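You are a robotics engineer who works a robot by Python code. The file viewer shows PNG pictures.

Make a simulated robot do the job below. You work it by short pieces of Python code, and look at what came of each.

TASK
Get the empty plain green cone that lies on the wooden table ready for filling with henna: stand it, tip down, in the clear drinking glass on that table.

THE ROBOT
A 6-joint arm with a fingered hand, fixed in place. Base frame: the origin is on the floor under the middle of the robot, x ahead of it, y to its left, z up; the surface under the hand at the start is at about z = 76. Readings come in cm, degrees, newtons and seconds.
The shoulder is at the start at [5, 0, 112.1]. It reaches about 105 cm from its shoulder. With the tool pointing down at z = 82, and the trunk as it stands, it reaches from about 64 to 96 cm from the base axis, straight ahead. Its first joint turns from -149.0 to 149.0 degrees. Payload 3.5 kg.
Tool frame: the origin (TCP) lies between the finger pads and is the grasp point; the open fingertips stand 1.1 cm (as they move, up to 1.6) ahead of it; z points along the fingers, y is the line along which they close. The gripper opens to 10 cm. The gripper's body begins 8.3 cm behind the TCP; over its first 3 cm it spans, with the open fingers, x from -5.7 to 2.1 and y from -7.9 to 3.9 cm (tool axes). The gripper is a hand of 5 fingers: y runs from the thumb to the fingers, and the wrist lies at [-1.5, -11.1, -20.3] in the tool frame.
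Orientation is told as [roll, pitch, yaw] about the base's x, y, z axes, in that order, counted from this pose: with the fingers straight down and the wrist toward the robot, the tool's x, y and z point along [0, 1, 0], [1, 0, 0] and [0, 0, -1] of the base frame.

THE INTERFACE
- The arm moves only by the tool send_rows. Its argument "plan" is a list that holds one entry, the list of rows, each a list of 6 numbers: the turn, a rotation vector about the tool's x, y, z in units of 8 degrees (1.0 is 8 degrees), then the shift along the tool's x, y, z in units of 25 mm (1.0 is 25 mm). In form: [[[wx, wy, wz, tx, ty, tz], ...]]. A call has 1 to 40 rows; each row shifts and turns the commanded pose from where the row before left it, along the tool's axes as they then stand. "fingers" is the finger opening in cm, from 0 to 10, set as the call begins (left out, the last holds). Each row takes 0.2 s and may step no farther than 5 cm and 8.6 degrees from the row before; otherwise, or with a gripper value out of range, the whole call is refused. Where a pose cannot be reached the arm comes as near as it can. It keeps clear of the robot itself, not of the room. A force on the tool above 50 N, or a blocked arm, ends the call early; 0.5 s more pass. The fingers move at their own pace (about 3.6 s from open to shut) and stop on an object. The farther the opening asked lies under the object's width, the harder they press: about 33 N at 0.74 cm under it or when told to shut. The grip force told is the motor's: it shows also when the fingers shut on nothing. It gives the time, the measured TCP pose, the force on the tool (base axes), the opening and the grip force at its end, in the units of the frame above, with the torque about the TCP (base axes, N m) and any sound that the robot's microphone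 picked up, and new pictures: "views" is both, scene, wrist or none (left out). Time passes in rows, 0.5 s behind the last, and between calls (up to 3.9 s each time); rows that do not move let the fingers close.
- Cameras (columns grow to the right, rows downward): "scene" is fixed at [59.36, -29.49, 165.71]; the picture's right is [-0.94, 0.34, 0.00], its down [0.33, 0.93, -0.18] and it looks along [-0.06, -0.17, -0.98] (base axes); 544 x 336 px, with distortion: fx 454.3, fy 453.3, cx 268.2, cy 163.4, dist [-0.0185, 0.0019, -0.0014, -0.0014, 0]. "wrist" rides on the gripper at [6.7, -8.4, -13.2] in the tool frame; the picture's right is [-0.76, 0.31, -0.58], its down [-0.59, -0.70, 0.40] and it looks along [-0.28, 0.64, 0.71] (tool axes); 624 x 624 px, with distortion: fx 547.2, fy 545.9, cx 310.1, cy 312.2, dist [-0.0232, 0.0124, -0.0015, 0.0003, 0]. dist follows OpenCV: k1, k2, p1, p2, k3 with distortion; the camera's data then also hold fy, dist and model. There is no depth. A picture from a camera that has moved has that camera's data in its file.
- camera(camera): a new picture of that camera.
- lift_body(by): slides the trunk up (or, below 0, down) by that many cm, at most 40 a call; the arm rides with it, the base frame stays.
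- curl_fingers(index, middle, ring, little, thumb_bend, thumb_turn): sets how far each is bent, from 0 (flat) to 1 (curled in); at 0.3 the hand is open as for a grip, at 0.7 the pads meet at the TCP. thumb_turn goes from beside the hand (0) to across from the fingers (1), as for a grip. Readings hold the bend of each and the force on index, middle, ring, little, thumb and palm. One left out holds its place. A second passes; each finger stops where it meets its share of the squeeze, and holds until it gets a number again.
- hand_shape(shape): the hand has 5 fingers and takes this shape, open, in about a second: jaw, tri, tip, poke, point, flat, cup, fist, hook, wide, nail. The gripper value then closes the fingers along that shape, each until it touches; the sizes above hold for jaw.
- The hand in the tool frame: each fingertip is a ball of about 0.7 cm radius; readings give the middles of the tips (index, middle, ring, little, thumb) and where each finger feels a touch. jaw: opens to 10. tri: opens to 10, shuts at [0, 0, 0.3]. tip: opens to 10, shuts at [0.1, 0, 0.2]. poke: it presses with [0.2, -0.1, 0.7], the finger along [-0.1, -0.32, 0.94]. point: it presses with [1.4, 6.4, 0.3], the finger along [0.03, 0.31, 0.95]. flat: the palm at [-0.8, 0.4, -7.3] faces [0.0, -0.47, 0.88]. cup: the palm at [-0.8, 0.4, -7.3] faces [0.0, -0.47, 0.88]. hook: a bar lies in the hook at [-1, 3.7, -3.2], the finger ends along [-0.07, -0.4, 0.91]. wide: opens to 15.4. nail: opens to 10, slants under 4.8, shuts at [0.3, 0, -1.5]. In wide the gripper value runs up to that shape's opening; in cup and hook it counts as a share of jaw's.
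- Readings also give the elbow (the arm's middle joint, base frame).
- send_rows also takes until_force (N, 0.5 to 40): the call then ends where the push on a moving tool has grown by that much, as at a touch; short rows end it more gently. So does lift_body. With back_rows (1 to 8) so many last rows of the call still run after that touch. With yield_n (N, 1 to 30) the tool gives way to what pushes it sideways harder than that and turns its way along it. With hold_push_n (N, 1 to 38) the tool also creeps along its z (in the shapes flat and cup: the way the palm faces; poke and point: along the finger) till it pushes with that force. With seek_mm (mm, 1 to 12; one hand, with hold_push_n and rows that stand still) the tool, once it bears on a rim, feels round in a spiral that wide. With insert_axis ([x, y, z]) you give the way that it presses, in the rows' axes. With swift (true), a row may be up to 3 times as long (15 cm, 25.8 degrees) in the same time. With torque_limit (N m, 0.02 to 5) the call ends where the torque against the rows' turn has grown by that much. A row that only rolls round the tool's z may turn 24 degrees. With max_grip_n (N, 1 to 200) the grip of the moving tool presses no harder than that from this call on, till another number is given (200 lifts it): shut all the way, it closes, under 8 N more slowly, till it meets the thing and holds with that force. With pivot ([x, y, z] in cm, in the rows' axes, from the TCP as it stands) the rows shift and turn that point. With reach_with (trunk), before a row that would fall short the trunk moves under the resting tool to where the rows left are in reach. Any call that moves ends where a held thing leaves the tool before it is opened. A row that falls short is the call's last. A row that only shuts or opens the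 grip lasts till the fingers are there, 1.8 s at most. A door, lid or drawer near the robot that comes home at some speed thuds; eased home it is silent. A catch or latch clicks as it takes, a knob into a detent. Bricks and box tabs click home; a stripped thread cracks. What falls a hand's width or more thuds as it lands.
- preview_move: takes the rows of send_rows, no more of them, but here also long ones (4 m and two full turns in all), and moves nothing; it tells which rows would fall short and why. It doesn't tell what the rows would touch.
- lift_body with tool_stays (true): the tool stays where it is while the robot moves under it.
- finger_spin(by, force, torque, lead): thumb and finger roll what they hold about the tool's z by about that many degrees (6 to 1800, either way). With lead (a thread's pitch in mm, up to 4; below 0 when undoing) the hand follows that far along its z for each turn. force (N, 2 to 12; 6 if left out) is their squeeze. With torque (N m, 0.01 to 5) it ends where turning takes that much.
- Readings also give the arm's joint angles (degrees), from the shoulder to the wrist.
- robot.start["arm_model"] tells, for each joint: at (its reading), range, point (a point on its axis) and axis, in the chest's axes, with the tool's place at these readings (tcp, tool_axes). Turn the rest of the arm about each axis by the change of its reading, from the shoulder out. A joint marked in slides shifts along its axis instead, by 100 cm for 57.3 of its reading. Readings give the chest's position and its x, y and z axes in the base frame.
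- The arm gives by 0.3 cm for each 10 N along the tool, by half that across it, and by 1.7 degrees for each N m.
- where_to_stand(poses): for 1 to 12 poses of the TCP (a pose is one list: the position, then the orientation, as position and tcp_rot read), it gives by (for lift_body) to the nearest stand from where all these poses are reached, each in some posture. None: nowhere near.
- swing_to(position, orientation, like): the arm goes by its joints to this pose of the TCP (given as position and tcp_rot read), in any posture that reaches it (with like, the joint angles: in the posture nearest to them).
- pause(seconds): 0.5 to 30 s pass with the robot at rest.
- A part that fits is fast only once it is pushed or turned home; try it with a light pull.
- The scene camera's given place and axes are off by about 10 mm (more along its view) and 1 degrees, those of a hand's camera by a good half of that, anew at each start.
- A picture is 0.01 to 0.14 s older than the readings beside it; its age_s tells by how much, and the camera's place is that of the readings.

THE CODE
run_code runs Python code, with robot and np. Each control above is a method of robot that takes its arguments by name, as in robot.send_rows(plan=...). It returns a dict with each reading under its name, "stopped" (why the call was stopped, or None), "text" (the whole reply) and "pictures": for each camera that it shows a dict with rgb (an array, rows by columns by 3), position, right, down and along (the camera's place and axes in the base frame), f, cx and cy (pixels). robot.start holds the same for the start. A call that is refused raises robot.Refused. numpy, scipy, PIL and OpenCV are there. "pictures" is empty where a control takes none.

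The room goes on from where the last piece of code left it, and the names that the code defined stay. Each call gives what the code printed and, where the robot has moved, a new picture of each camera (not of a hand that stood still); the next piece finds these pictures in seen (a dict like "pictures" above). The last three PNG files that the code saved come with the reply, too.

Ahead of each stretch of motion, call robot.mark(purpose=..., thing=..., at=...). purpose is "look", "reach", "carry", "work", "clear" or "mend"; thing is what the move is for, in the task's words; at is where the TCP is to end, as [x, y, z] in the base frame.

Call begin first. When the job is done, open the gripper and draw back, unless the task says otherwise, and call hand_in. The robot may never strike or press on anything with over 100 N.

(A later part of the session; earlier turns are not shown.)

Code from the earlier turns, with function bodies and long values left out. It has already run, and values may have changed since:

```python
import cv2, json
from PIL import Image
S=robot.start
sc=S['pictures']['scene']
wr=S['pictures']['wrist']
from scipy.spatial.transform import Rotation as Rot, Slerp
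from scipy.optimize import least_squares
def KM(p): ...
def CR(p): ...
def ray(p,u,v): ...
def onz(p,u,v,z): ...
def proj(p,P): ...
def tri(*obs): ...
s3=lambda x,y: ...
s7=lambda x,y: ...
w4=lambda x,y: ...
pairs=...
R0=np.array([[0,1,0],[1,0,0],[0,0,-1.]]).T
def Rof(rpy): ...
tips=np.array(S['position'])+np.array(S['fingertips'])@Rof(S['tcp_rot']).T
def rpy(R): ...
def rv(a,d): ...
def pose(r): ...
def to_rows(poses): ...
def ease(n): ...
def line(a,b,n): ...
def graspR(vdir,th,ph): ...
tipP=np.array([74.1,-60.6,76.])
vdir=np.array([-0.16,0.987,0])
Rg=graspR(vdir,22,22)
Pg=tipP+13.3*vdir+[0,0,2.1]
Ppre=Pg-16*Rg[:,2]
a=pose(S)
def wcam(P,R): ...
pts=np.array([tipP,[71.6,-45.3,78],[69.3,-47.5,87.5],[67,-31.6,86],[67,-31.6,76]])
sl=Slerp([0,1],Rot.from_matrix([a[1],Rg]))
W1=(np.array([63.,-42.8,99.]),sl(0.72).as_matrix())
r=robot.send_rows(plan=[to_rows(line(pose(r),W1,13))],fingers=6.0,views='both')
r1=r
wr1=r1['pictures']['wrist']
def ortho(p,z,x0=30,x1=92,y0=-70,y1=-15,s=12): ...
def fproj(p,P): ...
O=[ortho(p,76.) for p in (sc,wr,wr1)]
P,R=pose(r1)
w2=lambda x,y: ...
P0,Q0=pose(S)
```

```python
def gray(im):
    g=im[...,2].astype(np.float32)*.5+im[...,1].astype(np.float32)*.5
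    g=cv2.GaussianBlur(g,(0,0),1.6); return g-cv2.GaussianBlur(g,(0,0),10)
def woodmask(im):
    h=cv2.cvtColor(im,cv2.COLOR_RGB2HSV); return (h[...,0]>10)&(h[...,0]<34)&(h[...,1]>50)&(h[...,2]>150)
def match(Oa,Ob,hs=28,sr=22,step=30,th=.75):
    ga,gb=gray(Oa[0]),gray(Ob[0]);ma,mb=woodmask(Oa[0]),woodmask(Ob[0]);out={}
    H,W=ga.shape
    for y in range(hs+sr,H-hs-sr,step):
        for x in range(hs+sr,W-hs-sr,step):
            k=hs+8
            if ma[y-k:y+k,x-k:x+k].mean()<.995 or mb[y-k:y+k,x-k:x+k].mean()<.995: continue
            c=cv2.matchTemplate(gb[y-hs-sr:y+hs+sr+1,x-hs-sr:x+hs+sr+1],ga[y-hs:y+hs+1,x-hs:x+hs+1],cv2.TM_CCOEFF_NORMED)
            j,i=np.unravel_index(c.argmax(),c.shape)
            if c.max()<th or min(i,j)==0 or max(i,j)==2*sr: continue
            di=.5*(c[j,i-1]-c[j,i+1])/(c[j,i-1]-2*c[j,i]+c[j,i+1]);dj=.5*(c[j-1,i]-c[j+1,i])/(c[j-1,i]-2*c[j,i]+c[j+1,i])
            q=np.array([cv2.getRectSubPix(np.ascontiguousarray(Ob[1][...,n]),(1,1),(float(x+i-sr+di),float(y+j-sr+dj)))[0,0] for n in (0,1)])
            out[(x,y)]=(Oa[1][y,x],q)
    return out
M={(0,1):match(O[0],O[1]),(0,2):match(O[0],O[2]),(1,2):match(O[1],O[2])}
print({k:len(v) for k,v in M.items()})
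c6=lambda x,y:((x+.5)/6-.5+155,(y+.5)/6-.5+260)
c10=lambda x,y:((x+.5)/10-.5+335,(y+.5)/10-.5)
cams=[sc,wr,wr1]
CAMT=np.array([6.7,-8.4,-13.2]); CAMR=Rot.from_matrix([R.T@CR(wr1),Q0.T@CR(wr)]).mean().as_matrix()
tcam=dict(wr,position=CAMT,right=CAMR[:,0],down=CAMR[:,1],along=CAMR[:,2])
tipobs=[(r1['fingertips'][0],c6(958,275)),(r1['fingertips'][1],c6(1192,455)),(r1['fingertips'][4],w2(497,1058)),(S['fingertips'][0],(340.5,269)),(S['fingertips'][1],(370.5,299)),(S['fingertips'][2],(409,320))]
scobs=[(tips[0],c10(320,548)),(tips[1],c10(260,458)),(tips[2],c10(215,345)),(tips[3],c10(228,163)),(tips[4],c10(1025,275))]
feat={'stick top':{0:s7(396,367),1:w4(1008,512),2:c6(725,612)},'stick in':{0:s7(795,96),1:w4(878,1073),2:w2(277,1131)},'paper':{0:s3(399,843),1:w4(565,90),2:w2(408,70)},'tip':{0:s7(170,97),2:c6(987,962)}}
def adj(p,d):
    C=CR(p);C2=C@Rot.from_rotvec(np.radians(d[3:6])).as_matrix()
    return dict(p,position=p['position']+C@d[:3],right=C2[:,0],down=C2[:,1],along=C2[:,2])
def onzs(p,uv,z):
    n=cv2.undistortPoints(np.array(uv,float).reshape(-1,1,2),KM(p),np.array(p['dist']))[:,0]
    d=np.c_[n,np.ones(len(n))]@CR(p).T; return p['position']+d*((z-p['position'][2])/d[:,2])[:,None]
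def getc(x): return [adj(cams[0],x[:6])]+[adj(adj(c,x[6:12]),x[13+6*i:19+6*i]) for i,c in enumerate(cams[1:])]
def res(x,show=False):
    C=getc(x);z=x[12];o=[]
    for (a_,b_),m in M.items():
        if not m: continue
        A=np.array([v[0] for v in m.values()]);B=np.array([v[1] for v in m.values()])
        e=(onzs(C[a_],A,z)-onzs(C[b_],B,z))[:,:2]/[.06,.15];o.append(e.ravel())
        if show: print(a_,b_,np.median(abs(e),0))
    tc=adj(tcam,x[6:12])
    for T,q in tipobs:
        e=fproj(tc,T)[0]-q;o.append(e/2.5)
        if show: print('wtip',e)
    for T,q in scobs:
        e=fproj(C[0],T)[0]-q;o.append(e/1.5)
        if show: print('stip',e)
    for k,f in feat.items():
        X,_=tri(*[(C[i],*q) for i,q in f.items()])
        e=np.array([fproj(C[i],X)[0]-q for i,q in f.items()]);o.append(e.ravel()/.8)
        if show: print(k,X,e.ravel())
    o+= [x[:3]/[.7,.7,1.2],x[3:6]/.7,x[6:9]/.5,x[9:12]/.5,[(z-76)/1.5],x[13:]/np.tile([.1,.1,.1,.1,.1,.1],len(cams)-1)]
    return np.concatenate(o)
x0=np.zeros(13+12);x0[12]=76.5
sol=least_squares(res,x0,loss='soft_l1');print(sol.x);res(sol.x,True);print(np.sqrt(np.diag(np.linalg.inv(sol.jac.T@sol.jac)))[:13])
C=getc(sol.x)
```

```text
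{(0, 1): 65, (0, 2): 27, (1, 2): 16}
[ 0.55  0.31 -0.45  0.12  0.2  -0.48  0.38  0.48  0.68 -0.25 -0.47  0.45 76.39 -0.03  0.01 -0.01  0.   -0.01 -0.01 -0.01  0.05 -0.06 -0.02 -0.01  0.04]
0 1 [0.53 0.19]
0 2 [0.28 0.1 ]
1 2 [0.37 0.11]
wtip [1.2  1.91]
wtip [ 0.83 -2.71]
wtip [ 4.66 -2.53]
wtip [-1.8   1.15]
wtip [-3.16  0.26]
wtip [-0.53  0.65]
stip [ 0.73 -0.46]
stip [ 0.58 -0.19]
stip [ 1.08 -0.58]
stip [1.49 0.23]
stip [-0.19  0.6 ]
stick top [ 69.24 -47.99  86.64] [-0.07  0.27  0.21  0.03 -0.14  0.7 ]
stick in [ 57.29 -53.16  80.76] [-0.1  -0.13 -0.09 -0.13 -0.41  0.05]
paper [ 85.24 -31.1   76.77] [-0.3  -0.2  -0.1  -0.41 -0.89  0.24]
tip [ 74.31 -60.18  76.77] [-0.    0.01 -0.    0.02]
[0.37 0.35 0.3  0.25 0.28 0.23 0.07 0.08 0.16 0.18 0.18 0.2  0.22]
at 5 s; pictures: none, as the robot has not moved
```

```python
edge={0:[s7(*q) for q in [(212,232),(262,372),(320,540),(247,212),(330,332),(430,478)]],
      1:[w4(*q) for q in [(770,663),(860,718),(870,572),(940,647),(1030,743)]],
      2:[c6(*q) for q in [(250,424),(450,569),(590,668),(800,821),(500,262),(600,407),(690,538),(850,766)]]}
def coneres(x,C,edge):
    A=x[:3];ax=np.array([np.sin(x[3])*np.cos(x[4]),np.cos(x[3])*np.cos(x[4]),np.sin(x[4])]);o=[]
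    for i,qs in edge.items():
        for q in qs:
            c,d=ray(C[i],*q);n=np.cross(A-c,d);n/=np.linalg.norm(n)
            o.append((abs(n@ax)-np.sin(x[5]))*100)
    for i,q in feat['tip'].items(): o+=list(fproj(C[i],A)[0]-q)
    return o
cs=least_squares(coneres,[74.3,-60.2,76.6,-.16,.12,.125],args=(C,edge));print(cs.x[:3],np.degrees(cs.x[3:]),np.array(cs.fun))
A=cs.x[:3];x=cs.x;ax=np.array([np.sin(x[3])*np.cos(x[4]),np.cos(x[3])*np.cos(x[4]),np.sin(x[4])]);ha=x[5]
def hitcone(c,d):
    k=np.cos(ha)**2;w=c-A
    t=np.roots([(d@ax)**2-k,2*((d@ax)*(w@ax)-k*(d@w)),(w@ax)**2-k*(w@w)])
    return [((c+d*u.real).round(1).tolist(),round(float((c+d*u.real-A)@ax),1)) for u in sorted(t)]
for q in [(92,210),(200,372),(330,350),(458,215),(330,118),(200,150)]: print(q,hitcone(*ray(C[2],*c6(*q))))
def circ(obs,x0,C):
    f=lambda x:[np.linalg.norm(onz(C[i],*q,x[2])[:2]-x[:2])-x[3] for i,qs in obs.items() for q in qs]
    s=least_squares(f,x0);return s.x,np.abs(s.fun).max()
grim={0:[s7(*q) for q in [(522,947),(830,947),(676,792),(676,1103)]],1:[w4(*q) for q in [(213,40),(300,175),(480,250),(553,180),(510,75)]],2:[w2(*q) for q in [(20,85),(150,128),(245,290),(200,400),(90,438)]]}
gbot={0:[s7(*q) for q in [(587,947),(705,828),(705,1065)]],1:[w4(*q) for q in [(146,315),(215,252),(320,466),(380,335)]],2:[w2(*q) for q in [(10,228),(90,280),(127,360)]]}
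brim={0:[s3(*q) for q in [(527,322),(836,322),(680,173),(680,474)]],1:[w4(*q) for q in [(880,727),(1100,795),(720,785)]],2:[w2(*q) for q in [(400,866),(560,918),(250,915),(60,1100)]]}
G=circ(grim,[67,-31,86,4],C);B=circ(brim,[58,-55,85,9.5],C)
print('glass rim',G,'bottom',circ(gbot,[67,-31,77,3],C),'bowl',B)
```

```text
[ 74.44 -60.32  76.56] [-9.83  6.42  6.99] [ 0.61 -0.17 -0.09  0.29  0.09 -0.15  0.24  0.6   0.54  0.43  0.26  0.01 -0.04 -0.39 -0.71 -0.17 -0.27 -0.46 -0.62 -0.54 -0.11  0.04 -0.4 ]
(92, 210) [([69.6, -42.9, 79.9], 18.3), ([70.9, -43.8, 76.5], 16.8)]
(200, 372) [([69.9, -45.4, 78.5], 15.6), ([70.5, -45.9, 77.1], 14.8)]
(330, 350) [([70.8, -45.9, 79.7], 15.1), ([72.3, -47.1, 76.4], 13.3)]
(458, 215) [([73.1, -45.9, 79.6], 14.7), ([73.7, -46.3, 78.4], 14.1)]
(330, 118) [([72.1, -43.7, 80.5], 17.1), ([73.5, -44.6, 77.6], 15.7)]
(200, 150) [([70.6, -43.0, 80.6], 18.1), ([72.4, -44.1, 76.6], 16.2)]
glass rim (array([ 67.13, -31.92,  85.5 ,   3.86]), np.float64(0.1310631591438307)) bottom (array([ 67.22, -31.98,  77.45,   3.24]), np.float64(0.08887446823657363)) bowl (array([ 57.37, -55.91,  83.5 ,   9.78]), np.float64(0.14875506112780634))
at 5 s; pictures: none, as the robot has not moved
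```

```python
tc=adj(tcam,sol.x[6:12])
def onx(q,x,rp):
    o,d=ray(tc,*q);t=(x-o[0])/d[0];cs_=d@tc['along'];return (o+d*t),round(float(rp*t*cs_/547),2)
for n,q,rp in [('IP',(275,568),45),('MCP',(388,540),70),('meta mid',(485,440),130),('CMC',(645,350),100),('idx DIP',(338,287),20),('idx PIP',(388,247),30),('idx MCP',(510,175),42)]:
    print(n,[onx(q,x,rp) for x in (-.3,.3,1.)])
```

```text
IP [(array([-0.3 , -4.69, -1.01]), 1.02), (array([ 0.3 , -5.03, -2.14]), 0.92), (array([ 1.  , -5.42, -3.45]), 0.81)]
MCP [(array([-0.3 , -4.41, -4.77]), 1.26), (array([ 0.3 , -4.77, -5.53]), 1.14), (array([ 1.  , -5.2 , -6.43]), 1.0)]
meta mid [(array([-0.3 , -2.82, -6.77]), 2.25), (array([ 0.3 , -3.34, -7.34]), 2.03), (array([ 1.  , -3.94, -8.01]), 1.78)]
CMC [(array([-0.3 , -2.07, -9.59]), 1.44), (array([ 0.3 , -2.66, -9.9 ]), 1.3), (array([  1.  ,  -3.34, -10.25]), 1.14)]
idx DIP [(array([-0.3 ,  6.5 ,  1.69]), 0.79), (array([0.3 , 5.09, 0.3 ]), 0.71), (array([ 1.  ,  3.44, -1.31]), 0.62)]
idx PIP [(array([-0.3 ,  6.81, -1.14]), 1.08), (array([ 0.3 ,  5.37, -2.26]), 0.97), (array([ 1.  ,  3.69, -3.56]), 0.85)]
idx MCP [(array([-0.3 ,  5.83, -6.52]), 1.16), (array([ 0.3 ,  4.48, -7.12]), 1.05), (array([ 1.  ,  2.91, -7.82]), 0.92)]
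at 5 s; pictures: none, as the robot has not moved
```

```python
def chain(pts):
    o=[]
    for a_,b_ in zip(pts[:-1],pts[1:]):
        for t in np.linspace(0,1,7): o.append(np.array(a_)*(1-t)+np.array(b_)*t)
    return np.array(o)
def hand(w):
    h=w/2+.7;H={}
    H['thumb']=chain([(0.05,-h,.25,.8),(0,-h-1.2,-1.6,1.15),(0,-2.9-.46*h,-5.1,1.3),(0,-2.3-.22*h,-7.05,2.15),(0,-2.4,-9.75,1.6)])
    H['index']=chain([(.75,h,.35,.72),(.9,h+.5,-1.2,.75),(1,2.4+.5*h,-3.4,1),(1.1,3,-7.5,1.2)])
    H['middle']=chain([(-.9,h+.05,.35,.72),(-.9,h+.7,-1.2,.75),(-.9,2.9+.5*h,-3.3,1),(-.9,3.2,-7.5,1.2)])
    H['ring']=chain([(-2.44,-1.7,-4.06,.75),(-2.6,-.8,-2.4,.8),(-2.8,1.5,-2.3,1),(-2.9,3,-7.5,1.2)])
    H['little']=chain([(-3.41,-1.65,-4.84,.75),(-3.8,-.8,-3.4,.8),(-4.3,1,-3.4,1),(-4.7,2.4,-7.8,1.2)])
    n=np.array([0,-.47,.88]);e=np.array([0,.88,.47])
    H['palm']=np.array([np.r_[np.array([x,.4,-7.3])-1.4*n+t*e,1.5] for x in np.linspace(-4.3,.9,6) for t in np.linspace(-6,2,9)])
    H['wrist']=chain([(-1.5,-5.1,-12.3,3.5),(-1.5,-11.1,-20.3,5)])
    H['cam']=chain([(6.7,-8.4,-13.2,1.9),(7,-9,-14,1.9),(1,-8,-15,1.2)])
    return H
ST=np.array([69.24,-47.99,86.64]);SI=np.array([57.29,-53.16,80.76]);ZT=76.4
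an=np.linspace(0,2*np.pi,90)
ring=lambda c,z,r_,t:np.c_[c[0]+r_*np.cos(an),c[1]+r_*np.sin(an),np.full(90,z),np.full(90,t)]
Gc=G[0]
OB={'stick':np.array([np.r_[ST+(SI-ST)*t,.5] for t in np.linspace(0,1,30)]),'bowl':np.vstack([ring(B[0],z,9.6,.3) for z in (79,81,83.5)]),'glass':np.vstack([ring(Gc,z,3.86,.15) for z in (81,83,85.5)])}
def clear(P,R,w):
    H=hand(w);out={}
    Hs={k:(P+v[:,:3]@R.T,v[:,3]) for k,v in H.items()}
    for n,o in OB.items():
        out[n]=min((round(float((np.linalg.norm(X[:,None]-o[None,:,:3],axis=2)-rr[:,None]-o[None,:,3]).min()),1),k) for k,(X,rr) in Hs.items())
    out['table']=min((round(float((X[:,2]-rr).min()-ZT),2),k) for k,(X,rr) in Hs.items())
    return out
for s in (12.3,):
  for th in (15,22,28,34):
    for ph in (10,15,20,25,30):
        Rg=graspR(ax,th,ph);Pg=A+s*ax+[0,0,.6]
        print(s,th,ph,clear(Pg,Rg,4.6),round(np.linalg.norm(Pg+Rg@[-1.5,-11.1,-20.3]-[5,0,112.1]),1))
```

```text
12.3 15 10 {'stick': (-0.8, 'thumb'), 'bowl': (2.3, 'thumb'), 'glass': (4.8, 'cam'), 'table': (0.37, 'index')} 75.9
12.3 15 15 {'stick': (-0.4, 'thumb'), 'bowl': (2.5, 'thumb'), 'glass': (4.9, 'cam'), 'table': (0.12, 'index')} 77.1
12.3 15 20 {'stick': (0.0, 'thumb'), 'bowl': (2.7, 'thumb'), 'glass': (5.1, 'cam'), 'table': (-0.11, 'index')} 78.4
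12.3 15 25 {'stick': (0.4, 'thumb'), 'bowl': (3.0, 'thumb'), 'glass': (5.3, 'cam'), 'table': (-0.34, 'index')} 79.8
12.3 15 30 {'stick': (0.7, 'thumb'), 'bowl': (3.3, 'thumb'), 'glass': (5.5, 'cam'), 'table': (-0.55, 'index')} 81.2
12.3 22 10 {'stick': (-0.2, 'thumb'), 'bowl': (2.4, 'thumb'), 'glass': (3.2, 'cam'), 'table': (0.3, 'index')} 74.2
12.3 22 15 {'stick': (0.1, 'thumb'), 'bowl': (2.5, 'thumb'), 'glass': (3.4, 'cam'), 'table': (0.05, 'index')} 75.4
12.3 22 20 {'stick': (0.4, 'thumb'), 'bowl': (2.8, 'thumb'), 'glass': (3.5, 'cam'), 'table': (-0.18, 'index')} 76.7
12.3 22 25 {'stick': (0.7, 'thumb'), 'bowl': (3.0, 'thumb'), 'glass': (3.7, 'cam'), 'table': (-0.4, 'index')} 78.0
12.3 22 30 {'stick': (0.9, 'thumb'), 'bowl': (3.3, 'thumb'), 'glass': (3.9, 'cam'), 'table': (-0.61, 'index')} 79.4
12.3 28 10 {'stick': (0.5, 'thumb'), 'bowl': (2.4, 'thumb'), 'glass': (1.9, 'cam'), 'table': (0.24, 'index')} 72.8
12.3 28 15 {'stick': (0.7, 'thumb'), 'bowl': (2.6, 'thumb'), 'glass': (2.0, 'cam'), 'table': (-0.0, 'index')} 74.0
12.3 28 20 {'stick': (0.9, 'thumb'), 'bowl': (2.8, 'thumb'), 'glass': (2.2, 'cam'), 'table': (-0.23, 'index')} 75.2
12.3 28 25 {'stick': (1.1, 'thumb'), 'bowl': (3.1, 'thumb'), 'glass': (2.4, 'cam'), 'table': (-0.45, 'index')} 76.5
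12.3 28 30 {'stick': (1.2, 'thumb'), 'bowl': (3.3, 'thumb'), 'glass': (2.7, 'cam'), 'table': (-0.66, 'index')} 77.9
12.3 34 10 {'stick': (1.1, 'thumb'), 'bowl': (2.5, 'thumb'), 'glass': (0.8, 'cam'), 'table': (0.19, 'index')} 71.6
12.3 34 15 {'stick': (1.3, 'thumb'), 'bowl': (2.6, 'thumb'), 'glass': (0.7, 'cam'), 'table': (-0.05, 'index')} 72.7
12.3 34 20 {'stick': (1.4, 'thumb'), 'bowl': (2.8, 'thumb'), 'glass': (0.9, 'cam'), 'table': (-0.28, 'index')} 73.9
12.3 34 25 {'stick': (1.5, 'thumb'), 'bowl': (3.1, 'thumb'), 'glass': (1.1, 'cam'), 'table': (-0.5, 'index')} 75.1
12.3 34 30 {'stick': (1.6, 'thumb'), 'bowl': (3.4, 'thumb'), 'glass': (1.4, 'cam'), 'table': (-0.7, 'index')} 76.5
at 5 s; pictures: none, as the robot has not moved
```

```python
resu=[]
for s in (8,8.5,9,9.5,10,12,12.5,13):
  for th in ((-20,-12,-5,0,5) if s<11 else (24,27,30,33)):
    for ph in (0,5,10,15,20):
      for ps in (-18,-12,-7,0,7):
        Rg=rv([0,0,1],ps)@graspR(ax,th,ph);Pg=A+s*ax+[0,0,.5]
        c=clear(Pg,Rg,s*.245+1.5)
        dz=max(0,.1-c['table'][0]);Pg[2]+=dz;c=clear(Pg,Rg,s*.245+1.5)
        rc=np.linalg.norm(Pg+Rg@[-1.5,-11.1,-20.3]-[5,0,112.1])
        resu.append((min(c['stick'][0],c['bowl'][0],c['glass'][0]),s,th,ph,ps,round(dz,2),round(rc,1),c))
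for s in (8,9,10,12,12.5,13):
    for q in sorted([q for q in resu if q[1]==s and q[6]<81.5],key=lambda q:-q[0])[:6]: print(q)
```

```text
(2.0, 8, 0, 10, -18, 0.04, np.float64(81.3), {'stick': (2.3, 'thumb'), 'bowl': (2.0, 'thumb'), 'glass': (9.5, 'cam'), 'table': (0.1, 'middle')})
(1.9, 8, 5, 10, -18, 0.1, np.float64(80.4), {'stick': (1.9, 'thumb'), 'bowl': (2.1, 'thumb'), 'glass': (8.3, 'cam'), 'table': (0.1, 'index')})
(1.9, 8, 5, 10, -12, 0.1, np.float64(80.8), {'stick': (2.0, 'thumb'), 'bowl': (1.9, 'thumb'), 'glass': (8.7, 'cam'), 'table': (0.1, 'index')})
(1.8, 8, 5, 10, -7, 0.1, np.float64(81.2), {'stick': (2.0, 'thumb'), 'bowl': (1.8, 'thumb'), 'glass': (9.1, 'cam'), 'table': (0.1, 'index')})
(1.6, 8, 0, 5, -18, 0, np.float64(79.9), {'stick': (2.0, 'thumb'), 'bowl': (1.6, 'thumb'), 'glass': (9.0, 'cam'), 'table': (0.27, 'index')})
(1.6, 8, 5, 5, -18, 0, np.float64(78.9), {'stick': (1.6, 'thumb'), 'bowl': (1.8, 'thumb'), 'glass': (7.7, 'cam'), 'table': (0.21, 'index')})
(1.5, 9, -5, 5, -18, 0, np.float64(80.1), {'stick': (1.5, 'thumb'), 'bowl': (1.5, 'thumb'), 'glass': (9.5, 'cam'), 'table': (0.29, 'middle')})
(1.5, 9, 0, 10, -12, 0, np.float64(81.1), {'stick': (1.5, 'thumb'), 'bowl': (1.9, 'thumb'), 'glass': (9.2, 'cam'), 'table': (0.15, 'middle')})
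(1.4, 9, -5, 5, -12, 0, np.float64(80.9), {'stick': (1.8, 'thumb'), 'bowl': (1.4, 'thumb'), 'glass': (10.1, 'cam'), 'table': (0.29, 'middle')})
(1.4, 9, 0, 5, -7, 0, np.float64(80.4), {'stick': (1.4, 'thumb'), 'bowl': (1.5, 'thumb'), 'glass': (9.4, 'cam'), 'table': (0.37, 'index')})
(1.4, 9, 0, 5, 0, 0, np.float64(81.4), {'stick': (1.7, 'thumb'), 'bowl': (1.4, 'thumb'), 'glass': (10.3, 'cam'), 'table': (0.37, 'index')})
(1.4, 9, 0, 10, -18, 0, np.float64(80.6), {'stick': (1.4, 'thumb'), 'bowl': (2.1, 'thumb'), 'glass': (8.8, 'cam'), 'table': (0.15, 'middle')})
(1.3, 10, -12, 5, -18, 0, np.float64(80.7), {'stick': (1.3, 'thumb'), 'bowl': (1.4, 'thumb'), 'glass': (10.5, 'cam'), 'table': (0.29, 'middle')})
(1.1, 10, -5, 10, -12, 0, np.float64(81.4), {'stick': (1.1, 'thumb'), 'bowl': (2.0, 'thumb'), 'glass': (9.8, 'cam'), 'table': (0.16, 'middle')})
(1.0, 10, -12, 0, -18, 0, np.float64(79.5), {'stick': (1.0, 'thumb'), 'bowl': (1.0, 'thumb'), 'glass': (10.1, 'cam'), 'table': (0.53, 'middle')})
(1.0, 10, -5, 0, 0, 0, np.float64(81.1), {'stick': (1.1, 'thumb'), 'bowl': (1.0, 'thumb'), 'glass': (10.8, 'cam'), 'table': (0.63, 'middle')})
(1.0, 10, -5, 5, -7, 0, np.float64(80.9), {'stick': (1.0, 'thumb'), 'bowl': (1.5, 'thumb'), 'glass': (10.0, 'cam'), 'table': (0.39, 'middle')})
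(0.9, 10, -12, 0, -12, 0, np.float64(80.6), {'stick': (1.3, 'thumb'), 'bowl': (0.9, 'thumb'), 'glass': (10.9, 'cam'), 'table': (0.53, 'middle')})
(1.5, 12, 30, 20, -18, 0.46, np.float64(76.5), {'stick': (1.5, 'thumb'), 'bowl': (3.6, 'thumb'), 'glass': (1.8, 'cam'), 'table': (0.1, 'index')})
(1.2, 12, 27, 15, -18, 0.21, np.float64(75.4), {'stick': (1.2, 'thumb'), 'bowl': (3.3, 'thumb'), 'glass': (1.7, 'cam'), 'table': (0.1, 'index')})
(1.2, 12, 27, 20, -18, 0.43, np.float64(77.0), {'stick': (1.2, 'thumb'), 'bowl': (3.5, 'thumb'), 'glass': (2.4, 'cam'), 'table': (0.1, 'index')})
(1.2, 12, 30, 20, -12, 0.46, np.float64(75.9), {'stick': (1.2, 'thumb'), 'bowl': (3.3, 'thumb'), 'glass': (1.8, 'cam'), 'table': (0.1, 'index')})
(1.2, 12, 33, 20, -18, 0.48, np.float64(76.1), {'stick': (1.7, 'thumb'), 'bowl': (3.6, 'thumb'), 'glass': (1.2, 'cam'), 'table': (0.1, 'index')})
(1.2, 12, 33, 20, -12, 0.48, np.float64(75.3), {'stick': (1.4, 'thumb'), 'bowl': (3.3, 'thumb'), 'glass': (1.2, 'cam'), 'table': (0.1, 'index')})
(1.8, 12.5, 30, 20, -18, 0.42, np.float64(76.2), {'stick': (1.8, 'thumb'), 'bowl': (3.8, 'thumb'), 'glass': (1.8, 'cam'), 'table': (0.1, 'index')})
(1.5, 12.5, 27, 15, -18, 0.17, np.float64(75.1), {'stick': (1.5, 'thumb'), 'bowl': (3.6, 'thumb'), 'glass': (1.7, 'cam'), 'table': (0.1, 'index')})
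(1.5, 12.5, 27, 20, -18, 0.4, np.float64(76.6), {'stick': (1.5, 'thumb'), 'bowl': (3.7, 'thumb'), 'glass': (2.4, 'cam'), 'table': (0.1, 'index')})
(1.5, 12.5, 30, 20, -12, 0.42, np.float64(75.5), {'stick': (1.5, 'thumb'), 'bowl': (3.5, 'thumb'), 'glass': (1.8, 'cam'), 'table': (0.1, 'index')})
(1.3, 12.5, 24, 20, -18, 0.37, np.float64(77.1), {'stick': (1.3, 'thumb'), 'bowl': (3.7, 'thumb'), 'glass': (3.0, 'cam'), 'table': (0.1, 'index')})
(1.3, 12.5, 27, 20, -12, 0.4, np.float64(76.1), {'stick': (1.3, 'thumb'), 'bowl': (3.4, 'thumb'), 'glass': (2.4, 'cam'), 'table': (0.1, 'index')})
(1.9, 13, 27, 20, -18, 0.36, np.float64(76.3), {'stick': (1.9, 'thumb'), 'bowl': (3.9, 'thumb'), 'glass': (2.4, 'cam'), 'table': (0.1, 'index')})
(1.9, 13, 30, 20, -18, 0.39, np.float64(75.9), {'stick': (2.1, 'thumb'), 'bowl': (4.0, 'thumb'), 'glass': (1.9, 'cam'), 'table': (0.1, 'index')})
(1.9, 13, 30, 20, -12, 0.39, np.float64(75.2), {'stick': (1.9, 'thumb'), 'bowl': (3.7, 'thumb'), 'glass': (1.9, 'cam'), 'table': (0.1, 'index')})
(1.8, 13, 27, 15, -18, 0.13, np.float64(74.7), {'stick': (1.8, 'thumb'), 'bowl': (3.7, 'thumb'), 'glass': (1.8, 'cam'), 'table': (0.1, 'index')})
(1.7, 13, 30, 20, -7, 0.39, np.float64(74.8), {'stick': (1.7, 'thumb'), 'bowl': (3.4, 'thumb'), 'glass': (1.8, 'cam'), 'table': (0.1, 'index')})
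(1.6, 13, 24, 20, -18, 0.34, np.float64(76.8), {'stick': (1.6, 'thumb'), 'bowl': (3.9, 'thumb'), 'glass': (3.0, 'cam'), 'table': (0.1, 'index')})
at 5 s; pictures: none, as the robot has not moved
```

```python
Rg=rv([0,0,1],-12)@graspR(ax,28,17);Pg=A+12.8*ax+[0,0,.8]
print(Pg,rpy(Rg),clear(Pg,Rg,4.7),clear(Pg,Rg,3.1))
def bez(ctrl,t):
    c=[np.array(p,float) for p in ctrl]
    while len(c)>1: c=[a_*(1-t)+b_*t for a_,b_ in zip(c[:-1],c[1:])]
    return c[0]
def curve(ctrl,Ra,Rb,n,f=lambda t:t):
    sl=Slerp([0,1],Rot.from_matrix([Ra,Rb]))
    return [(bez(ctrl,t),sl(float(np.clip(f(t),0,1))).as_matrix()) for t in ease(n)]
app=-Rg[:,2]; Ppre=Pg+7*app
P,R=pose(r1)
path=curve([P,Pg+19*app,Ppre],R,Rg,12,lambda t:t/.7)
for p,Q in path: print(p,clear(p,Q,5.2))
for d in (6,4,2,1,0): print(d,clear(Pg+d*app,Rg,4.7))
print(robot.preview_move(plan=[to_rows(path+[(Pg,Rg)])])['text'])
```

```text
[ 72.27 -47.78  78.79] [-28.    17.    -2.17] {'stick': (1.5, 'thumb'), 'bowl': (3.4, 'thumb'), 'glass': (1.8, 'cam'), 'table': (0.14, 'index')} {'stick': (1.6, 'thumb'), 'bowl': (4.0, 'thumb'), 'glass': (1.8, 'cam'), 'table': (0.38, 'index')}
[ 63.13 -42.94  99.17] {'stick': (11.5, 'middle'), 'bowl': (14.8, 'index'), 'glass': (12.9, 'index'), 'table': (20.63, 'index')}
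[ 64.31 -42.63  98.8 ] {'stick': (11.0, 'middle'), 'bowl': (14.8, 'middle'), 'glass': (12.4, 'index'), 'table': (20.25, 'index')}
[ 65.99 -42.22  98.18] {'stick': (10.5, 'middle'), 'bowl': (14.9, 'middle'), 'glass': (11.7, 'index'), 'table': (19.61, 'index')}
[ 67.93 -41.81  97.32] {'stick': (10.1, 'middle'), 'bowl': (14.6, 'thumb'), 'glass': (11.0, 'index'), 'table': (18.73, 'index')}
[ 69.89 -41.49  96.22] {'stick': (9.9, 'middle'), 'bowl': (14.2, 'thumb'), 'glass': (10.5, 'index'), 'table': (17.6, 'index')}
[ 71.66 -41.34  94.9 ] {'stick': (9.7, 'middle'), 'bowl': (13.7, 'thumb'), 'glass': (10.1, 'index'), 'table': (16.25, 'index')}
[ 73.09 -41.41  93.38] {'stick': (8.6, 'thumb'), 'bowl': (13.1, 'thumb'), 'glass': (9.6, 'thumb'), 'table': (14.7, 'index')}
[ 74.09 -41.7   91.73] {'stick': (7.4, 'thumb'), 'bowl': (12.3, 'thumb'), 'glass': (8.6, 'thumb'), 'table': (13.03, 'index')}
[ 74.65 -42.19  90.01] {'stick': (6.2, 'thumb'), 'bowl': (11.3, 'thumb'), 'glass': (8.0, 'thumb'), 'table': (11.29, 'index')}
[ 74.82 -42.82  88.32] {'stick': (4.9, 'thumb'), 'bowl': (10.1, 'thumb'), 'glass': (7.5, 'thumb'), 'table': (9.61, 'index')}
[ 74.7  -43.5   86.79] {'stick': (3.8, 'thumb'), 'bowl': (9.0, 'thumb'), 'glass': (7.1, 'thumb'), 'table': (8.07, 'index')}
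[ 74.45 -44.12  85.54] {'stick': (3.1, 'thumb'), 'bowl': (8.0, 'thumb'), 'glass': (7.1, 'thumb'), 'table': (6.82, 'index')}
[ 74.2  -44.57  84.7 ] {'stick': (2.7, 'thumb'), 'bowl': (7.3, 'thumb'), 'glass': (7.0, 'thumb'), 'table': (5.98, 'index')}
6 {'stick': (2.3, 'thumb'), 'bowl': (6.8, 'thumb'), 'glass': (6.8, 'thumb'), 'table': (5.21, 'index')}
4 {'stick': (1.9, 'thumb'), 'bowl': (5.5, 'thumb'), 'glass': (5.4, 'cam'), 'table': (3.52, 'index')}
2 {'stick': (1.8, 'thumb'), 'bowl': (4.4, 'thumb'), 'glass': (3.6, 'cam'), 'table': (1.83, 'index')}
1 {'stick': (1.7, 'thumb'), 'bowl': (4.0, 'thumb'), 'glass': (2.7, 'cam'), 'table': (0.99, 'index')}
0 {'stick': (1.5, 'thumb'), 'bowl': (3.4, 'thumb'), 'glass': (1.8, 'cam'), 'table': (0.14, 'index')}
every row is in reach
fingertips at the last pose, as now bent (base frame): [[75.5, -47.2, 76.9], [75.7, -48.7, 77.8], [71.9, -47.8, 83.7], [72.3, -48.3, 84.8], [68.5, -47.6, 79.5]]
at 5 s; pictures: scene, wrist
```

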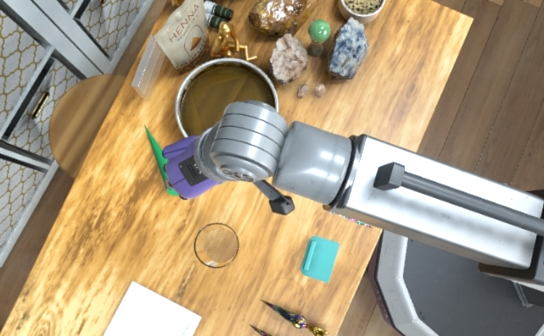

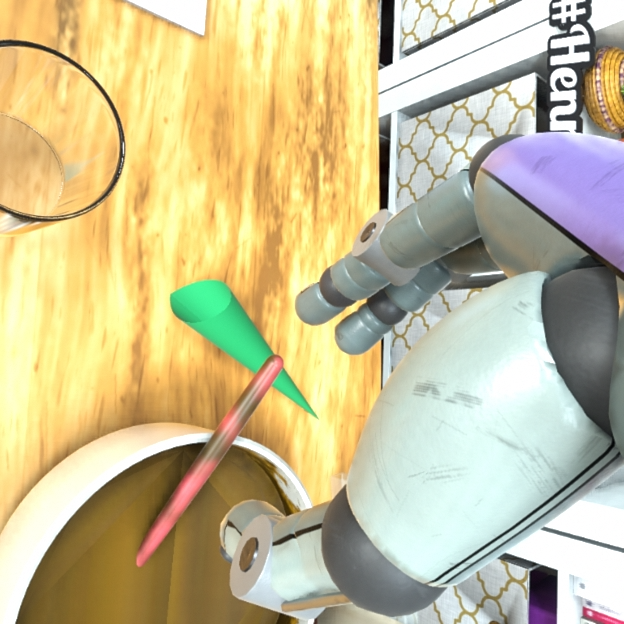

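```python
robot.mark(purpose='reach',thing='empty plain green cone',at=Ppre.tolist())
path=curve([(P+W1[0])/2,Pg+19*app,Ppre],W1[1],Rg,11,lambda t:t/.7)
r2=robot.send_rows(plan=[to_rows(path)],fingers=4.8,views='both'); print(r2['text']); print(Ppre,rpy(Rg))
```

```text
t: 8.0
position: [74.15, -44.42, 84.7]
tcp_rot: [-28.2, 17.1, -2.3]
contact_force: [-0.4, 0.5, 0.3]
moment: [0.0, -0.02, -0.02]
gripper_width: 4.63
grasp_force: 0.1
shape: tri
bend: [0.51, 0.51, 0.94, 0.96, 0.52, 1.0]
finger forces: [0.0, 0.0, 0.0, 0.0, 0.0, 0.1]
fingertips: [[0.92, 3.15, 0.37], [-0.9, 3.13, 0.44], [-2.44, -1.71, -4.06], [-3.51, -1.47, -4.81], [0.01, -3.21, 0.27]]
joint angles: [29.3, 85.1, 0.0, 14.8, -11.9, -55.2, -36.2]
elbow: [60.29, -31.26, 106.81]
joints allow a turn about the tool's z of: [110.0, -40.0]
trunk travel left (down, up): [-61.6, 9.4]
chest position: [0.06, -0.03, 112.12]
chest axes: [[1.0, 0.0, -0.0009], [0.0, 1.0, 0.0002], [0.0009, -0.0002, 1.0]]
[ 74.2  -44.57  84.7 ] [-28.    17.    -2.17]
at 8 s; pictures: scene, wrist
```

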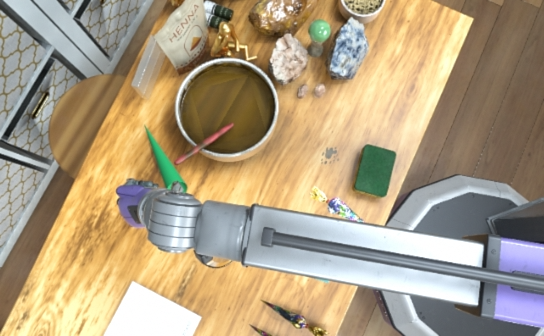

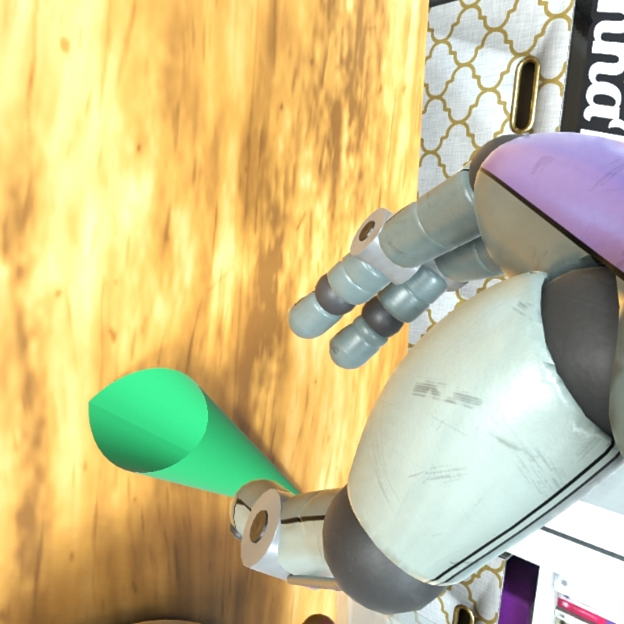

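```python
wr2=r2['pictures']['wrist']
c2=adj(wr2,sol.x[6:12]); print('pred stick',fproj(c2,ST),'tip',fproj(c2,A))
cams=[sc,wr,wr1,wr2]
xx=np.r_[sol.x,np.zeros(6)];C=getc(xx)
O=[ortho(p,76.4) for p in C]
M={(i,j):match(O[i],O[j],sr=12,step=(30 if j<3 else 20)) for i,j in [(0,1),(0,2),(1,2),(0,3),(1,3),(2,3)]}
print({k:len(v) for k,v in M.items()})
feat['corner']={1:w4(710,617),2:c6(92,208),3:(88.5,402)}
tipobs+= [(r2['fingertips'][0],(307.5,319)),(r2['fingertips'][1],(348.5,350)),(r2['fingertips'][4],(257,509))]
sol=least_squares(res,xx,loss='soft_l1');print(sol.x);res(sol.x,True);print(np.sqrt(np.diag(np.linalg.inv(sol.jac.T@sol.jac)))[:13])
C=getc(sol.x)
def gmask(im): im=im.astype(int); return (im[...,1]-im[...,0])>25
m=gmask(wr2['rgb']);e3=[]
for xq in (170,195,220): e3.append((xq,np.where(m[440:520,xq])[0].max()+440.5))
for xq in (225,250,275,290): e3.append((xq,np.where(m[380:500,xq])[0].min()+379.5))
print(e3);edge[3]=e3
cs=least_squares(coneres,cs.x,args=(C,edge));print(cs.x[:3],np.degrees(cs.x[3:]),np.array(cs.fun))
x=cs.x;A=x[:3];ax=np.array([np.sin(x[3])*np.cos(x[4]),np.cos(x[3])*np.cos(x[4]),np.sin(x[4])]);ha=x[5]
print(A+12.8*ax)
for q in [(89,402),(100,452),(140,472),(185,455),(208,415),(195,381),(155,368)]: print(q,hitcone(*ray(C[3],*q)))
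G=circ(grim,[67,-31,86,4],C);print(G,circ(gbot,[67,-31,77,3],C))
Image.fromarray(r2['pictures']['scene']['rgb'][110:280,100:270]).resize((1190,1190),Image.BICUBIC).save('scene_c.png')
```

```text
pred stick [[317.82 639.59]] tip [[324.56 523.3 ]]
{(0, 1): 80, (0, 2): 36, (1, 2): 23, (0, 3): 30, (1, 3): 25, (2, 3): 29}
[ 0.83  0.4  -0.63  0.16 -0.07 -0.52  0.35  0.48  0.7  -0.22 -0.4   0.38 76.19 -0.02  0.04 -0.02 -0.02 -0.02 -0.01  0.   -0.01 -0.01  0.01  0.04  0.04 -0.
  0.04 -0.03 -0.02 -0.02  0.01]
0 1 [0.07 0.05]
0 2 [0.05 0.01]
1 2 [0.07 0.03]
0 3 [0.07 0.06]
1 3 [0.08 0.05]
2 3 [0.08 0.06]
wtip [1.16 2.2 ]
wtip [ 0.79 -2.34]
wtip [ 4.4  -1.83]
wtip [-1.79  1.41]
wtip [-3.19  0.6 ]
wtip [-0.54  1.06]
wtip [-0.98 -2.09]
wtip [-2.27 -0.87]
wtip [2.51 0.73]
stip [ 0.67 -0.52]
stip [ 0.56 -0.22]
stip [ 1.07 -0.58]
stip [1.42 0.26]
stip [-0.21  0.55]
stick top [ 69.4  -48.03  86.53] [-0.13  0.23  0.18 -0.06 -0.36  0.8 ]
stick in [ 57.43 -53.24  80.62] [-0.16 -0.16 -0.09 -0.17 -0.67  0.14]
paper [ 85.52 -31.07  76.55] [-0.35 -0.25 -0.18 -0.48 -0.97  0.25]
tip [ 74.55 -60.29  76.63] [-0.    0.01 -0.    0.02]
corner [ 71.17 -43.86  76.29] [-0.52 -0.07  0.16  0.25  1.24  0.07]
[0.33 0.33 0.2  0.23 0.24 0.15 0.05 0.06 0.13 0.15 0.13 0.16 0.14]
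[(170, np.float64(481.5)), (195, np.float64(487.5)), (220, np.float64(493.5)), (225, np.float64(414.5)), (250, np.float64(440.5)), (275, np.float64(467.5)), (290, np.float64(482.5))]
[ 74.7  -60.44  76.38] [-10.17   6.65   7.  ] [ 0.52 -0.08  0.06  0.2  -0.16 -0.46  0.33  0.7   0.3   0.17 -0.03 -0.24 -0.28 -0.61 -0.86 -0.12 -0.22 -0.42 -0.61  0.5   0.5   0.5   0.27  0.27 -0.19 -0.05
 -0.62 -0.1  -0.01 -0.52]
[ 72.46 -47.93  77.86]
(89, 402) [([70.6, -41.0, 81.1], 20.2), ([71.2, -43.8, 76.4], 16.9)]
(100, 452) [([69.9, -43.2, 79.9], 18.1), ([70.0, -44.8, 77.6], 16.3)]
(140, 472) [([70.3, -46.0, 78.5], 15.2), ([70.3, -46.0, 78.5], 15.2)]
(185, 455) [([71.5, -46.0, 79.9], 15.1), ([72.1, -49.0, 76.4], 11.7)]
(208, 415) [([73.1, -46.0, 79.6], 14.8), ([73.8, -48.1, 77.0], 12.3)]
(195, 381) [([73.9, -45.2, 78.7], 15.3), ([73.9, -45.2, 78.7], 15.3)]
(155, 368) [([72.8, -42.4, 80.4], 18.4), ([73.5, -44.5, 77.2], 15.9)]
(array([ 67.26, -31.91,  85.36,   3.88]), np.float64(0.1290321295255188)) (array([ 67.4 , -31.97,  77.25,   3.25]), np.float64(0.08260331514253094))
at 8 s; pictures: scene_c.png
```

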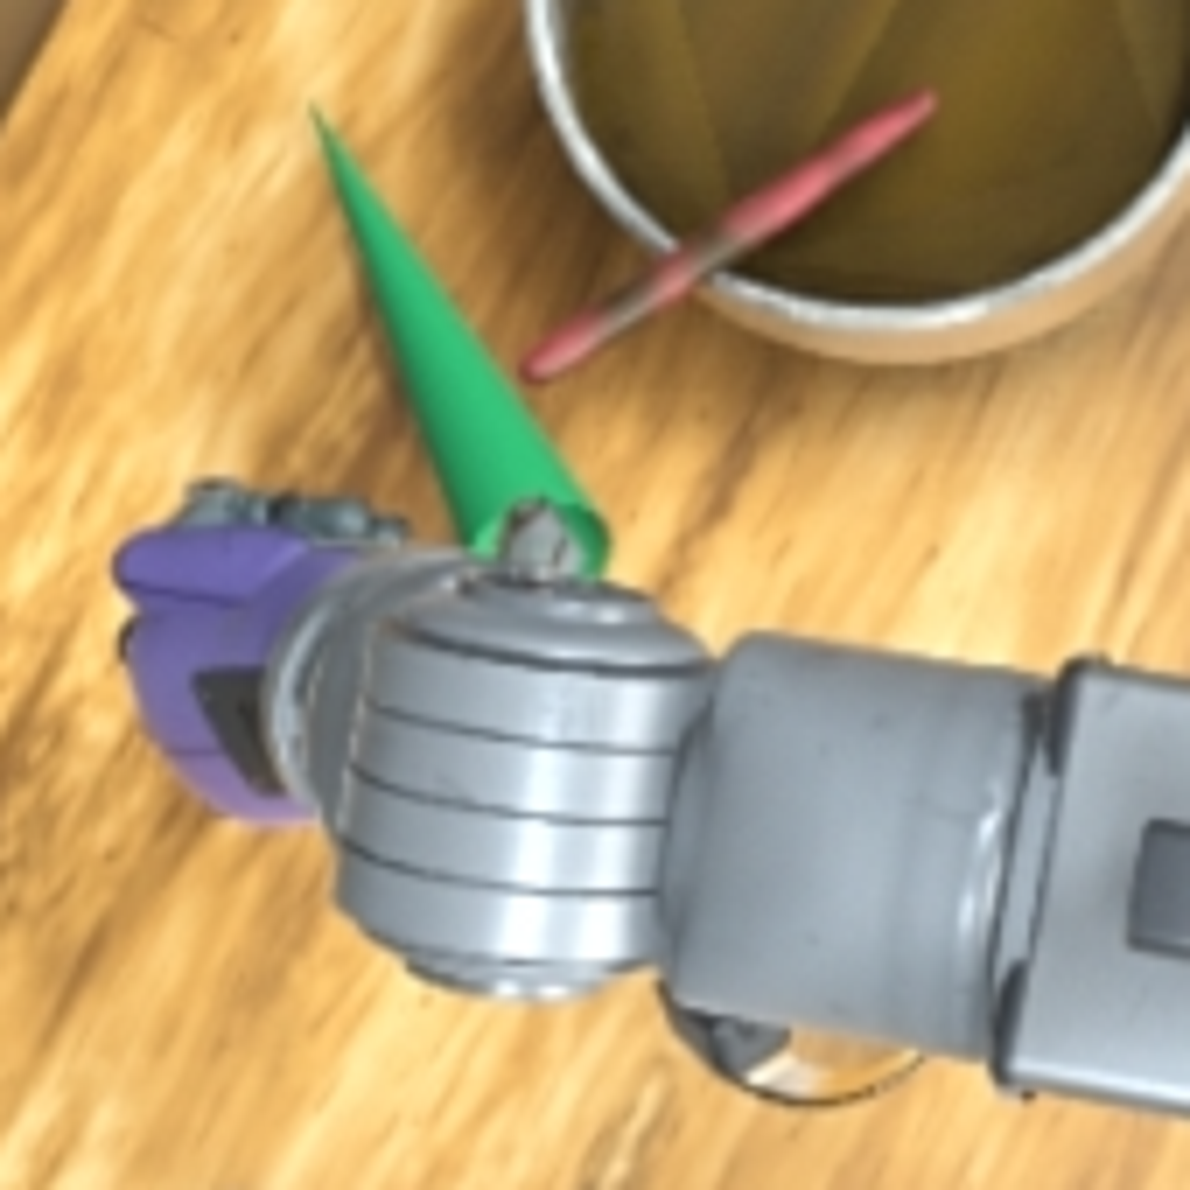

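```python
ST=np.array([69.4,-48.0,86.55]);SI=np.array([57.43,-53.24,80.62]);ZT=76.25;Gc=G[0]
OB['stick']=np.array([np.r_[ST+(SI-ST)*t,.5] for t in np.linspace(0,1,30)]);OB['glass']=np.vstack([ring(Gc,z,3.88,.15) for z in (81,83,85.4)])
Pg=A+13.0*ax+[-.1,0,.8];print(Pg,clear(Pg,Rg,4.8))
robot.mark(purpose='reach',thing='empty plain green cone',at=Pg.tolist())
r3=robot.send_rows(plan=[to_rows(line((Ppre,Rg),(Pg,Rg),10))],until_force=4,views='both'); print(r3['text'])
Image.fromarray(r3['pictures']['scene']['rgb'][110:280,100:270]).resize((1190,1190),Image.BICUBIC).save('scene_c.png')
```

```text
[ 72.32 -47.73  78.69] {'stick': (1.5, 'thumb'), 'bowl': (3.4, 'thumb'), 'glass': (1.8, 'cam'), 'table': (0.18, 'index')}
t: 11.4
position: [72.18, -47.74, 78.58]
tcp_rot: [-28.2, 17.1, -2.3]
contact_force: [0.0, 0.1, -1.0]
moment: [0.0, -0.02, 0.01]
gripper_width: 4.63
grasp_force: 0.1
shape: tri
bend: [0.51, 0.51, 0.94, 0.96, 0.52, 1.0]
finger forces: [0.1, 0.0, 0.1, 0.0, 0.0, 0.0]
fingertips: [[0.92, 3.15, 0.37], [-0.9, 3.13, 0.44], [-2.44, -1.71, -4.06], [-3.51, -1.47, -4.81], [0.01, -3.21, 0.27]]
joint angles: [32.2, 80.5, 0.0, 15.2, -10.8, -50.1, -38.6]
elbow: [58.56, -33.78, 101.25]
joints allow a turn about the tool's z of: [100.0, -40.0]
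trunk travel left (down, up): [-61.6, 9.4]
chest position: [0.05, -0.04, 112.12]
chest axes: [[1.0, 0.0, -0.0009], [0.0, 1.0, 0.0003], [0.0009, -0.0003, 1.0]]
at 11 s; pictures: scene, wrist, scene_c.png
```

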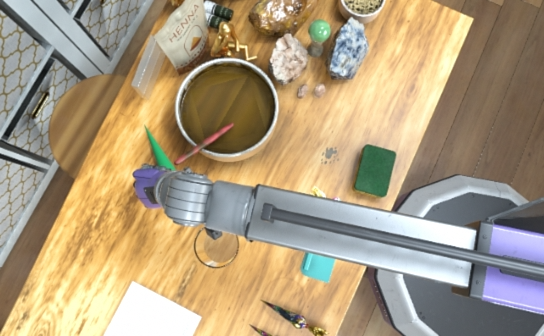

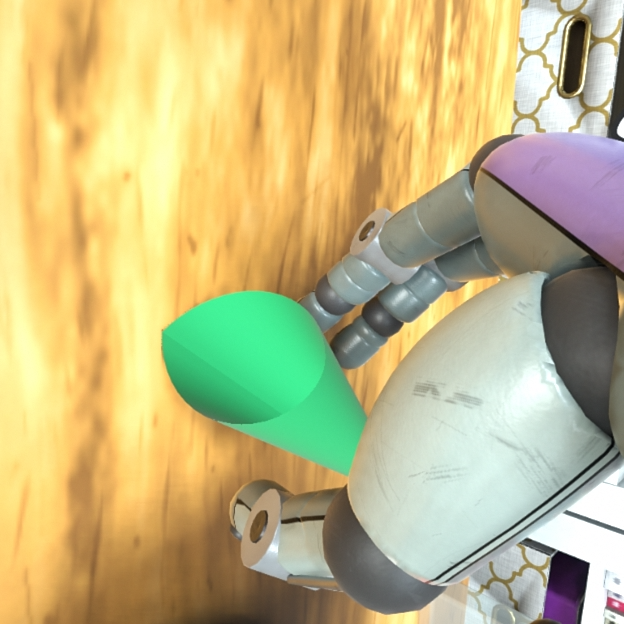

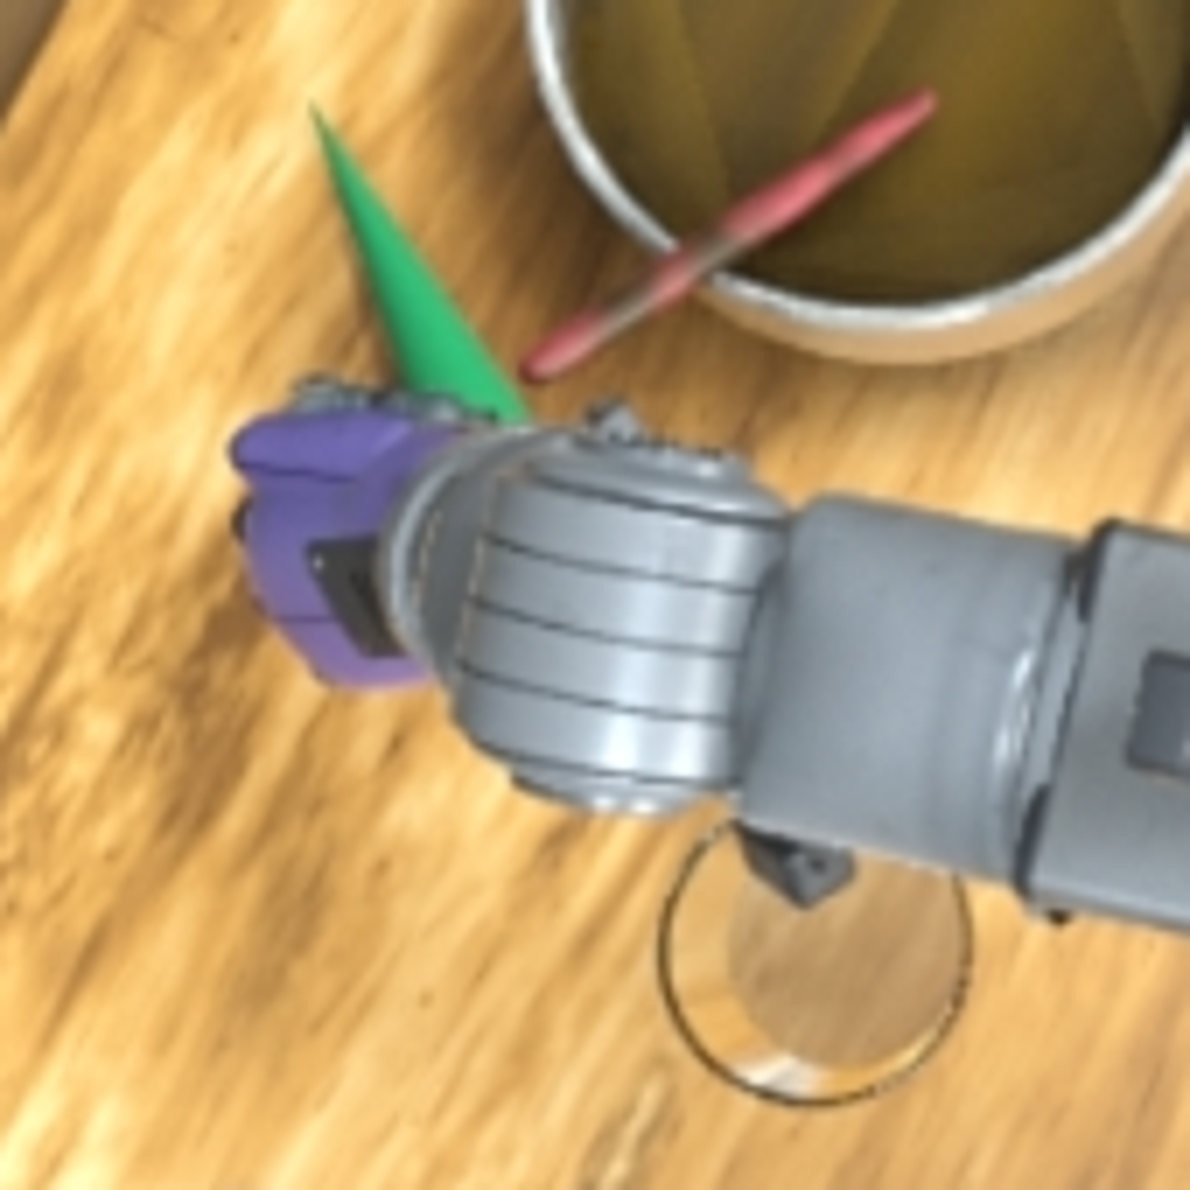

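```python
r4=robot.send_rows(plan=[[[0]*6]],fingers=0,max_grip_n=3,views='both'); print(r4['text'])
```

```text
t: 13.1
position: [72.19, -47.72, 78.61]
tcp_rot: [-28.2, 17.1, -2.3]
contact_force: [0.3, 0.3, -0.1]
mean force: [0.07, 0.1, 0.29]
moment: [0.0, 0.01, 0.03]
gripper_width: 2.92
grasp_force: 3.3
shape: tri
bend: [0.57, 0.6, 0.97, 0.99, 0.59, 1.0]
finger forces: [2.3, 0.9, 0.1, 0.0, 3.2, 0.0]
fingertips: [[0.86, 2.27, 0.45], [-0.86, 2.01, 0.45], [-2.28, -1.75, -4.54], [-3.27, -1.69, -5.41], [0.02, -2.32, 0.26]]
touch: [[0.87, 1.84, 0.35], [-0.71, 1.36, 0.45], -, -, [0.07, -1.65, 0.25]]
joint angles: [32.1, 80.5, 0.0, 15.2, -10.8, -50.1, -38.6]
elbow: [58.56, -33.78, 101.25]
joints allow a turn about the tool's z of: [100.0, -40.0]
trunk travel left (down, up): [-61.6, 9.4]
chest position: [0.05, -0.04, 112.12]
chest axes: [[1.0, 0.0, -0.0009], [0.0, 1.0, 0.0003], [0.0009, -0.0003, 1.0]]
at 13 s; pictures: scene, wrist
```

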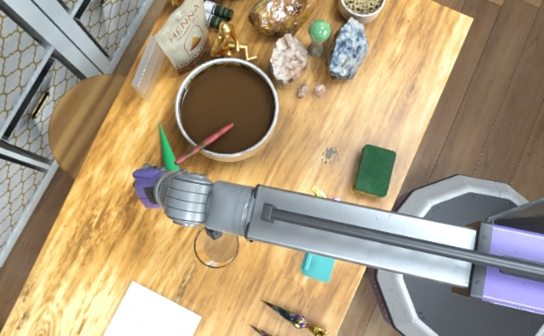

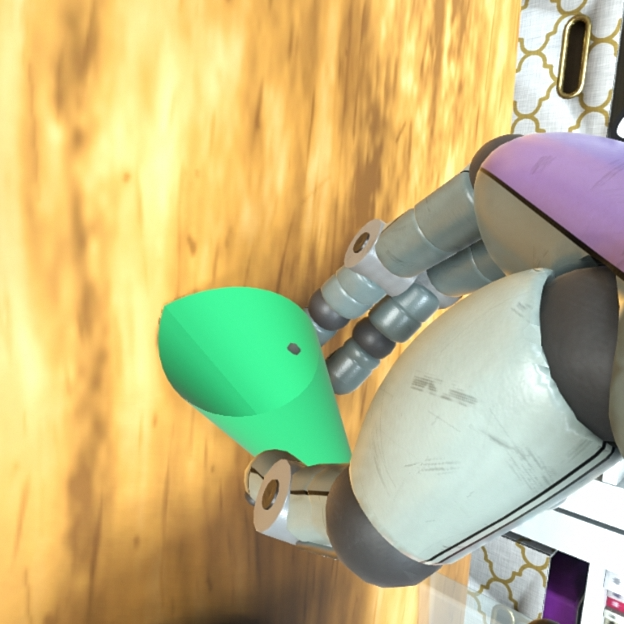

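```python
s3i=r3['pictures']['scene']['rgb'];s4i=r4['pictures']['scene']['rgb'];s5i=robot.camera(camera='scene')['pictures']['scene']['rgb']
cr=lambda im:cv2.resize(im[45:195,135:295],None,fx=4,fy=4,interpolation=cv2.INTER_CUBIC)
df=np.clip(np.abs(s5i.astype(int)-s3i)*4,0,255).astype(np.uint8)
Image.fromarray(np.vstack([np.hstack([cr(s3i),cr(s4i)]),np.hstack([cr(s5i),cr(df)])])).save('cmp.png')
```

```text
at 13 s; pictures: cmp.png
```

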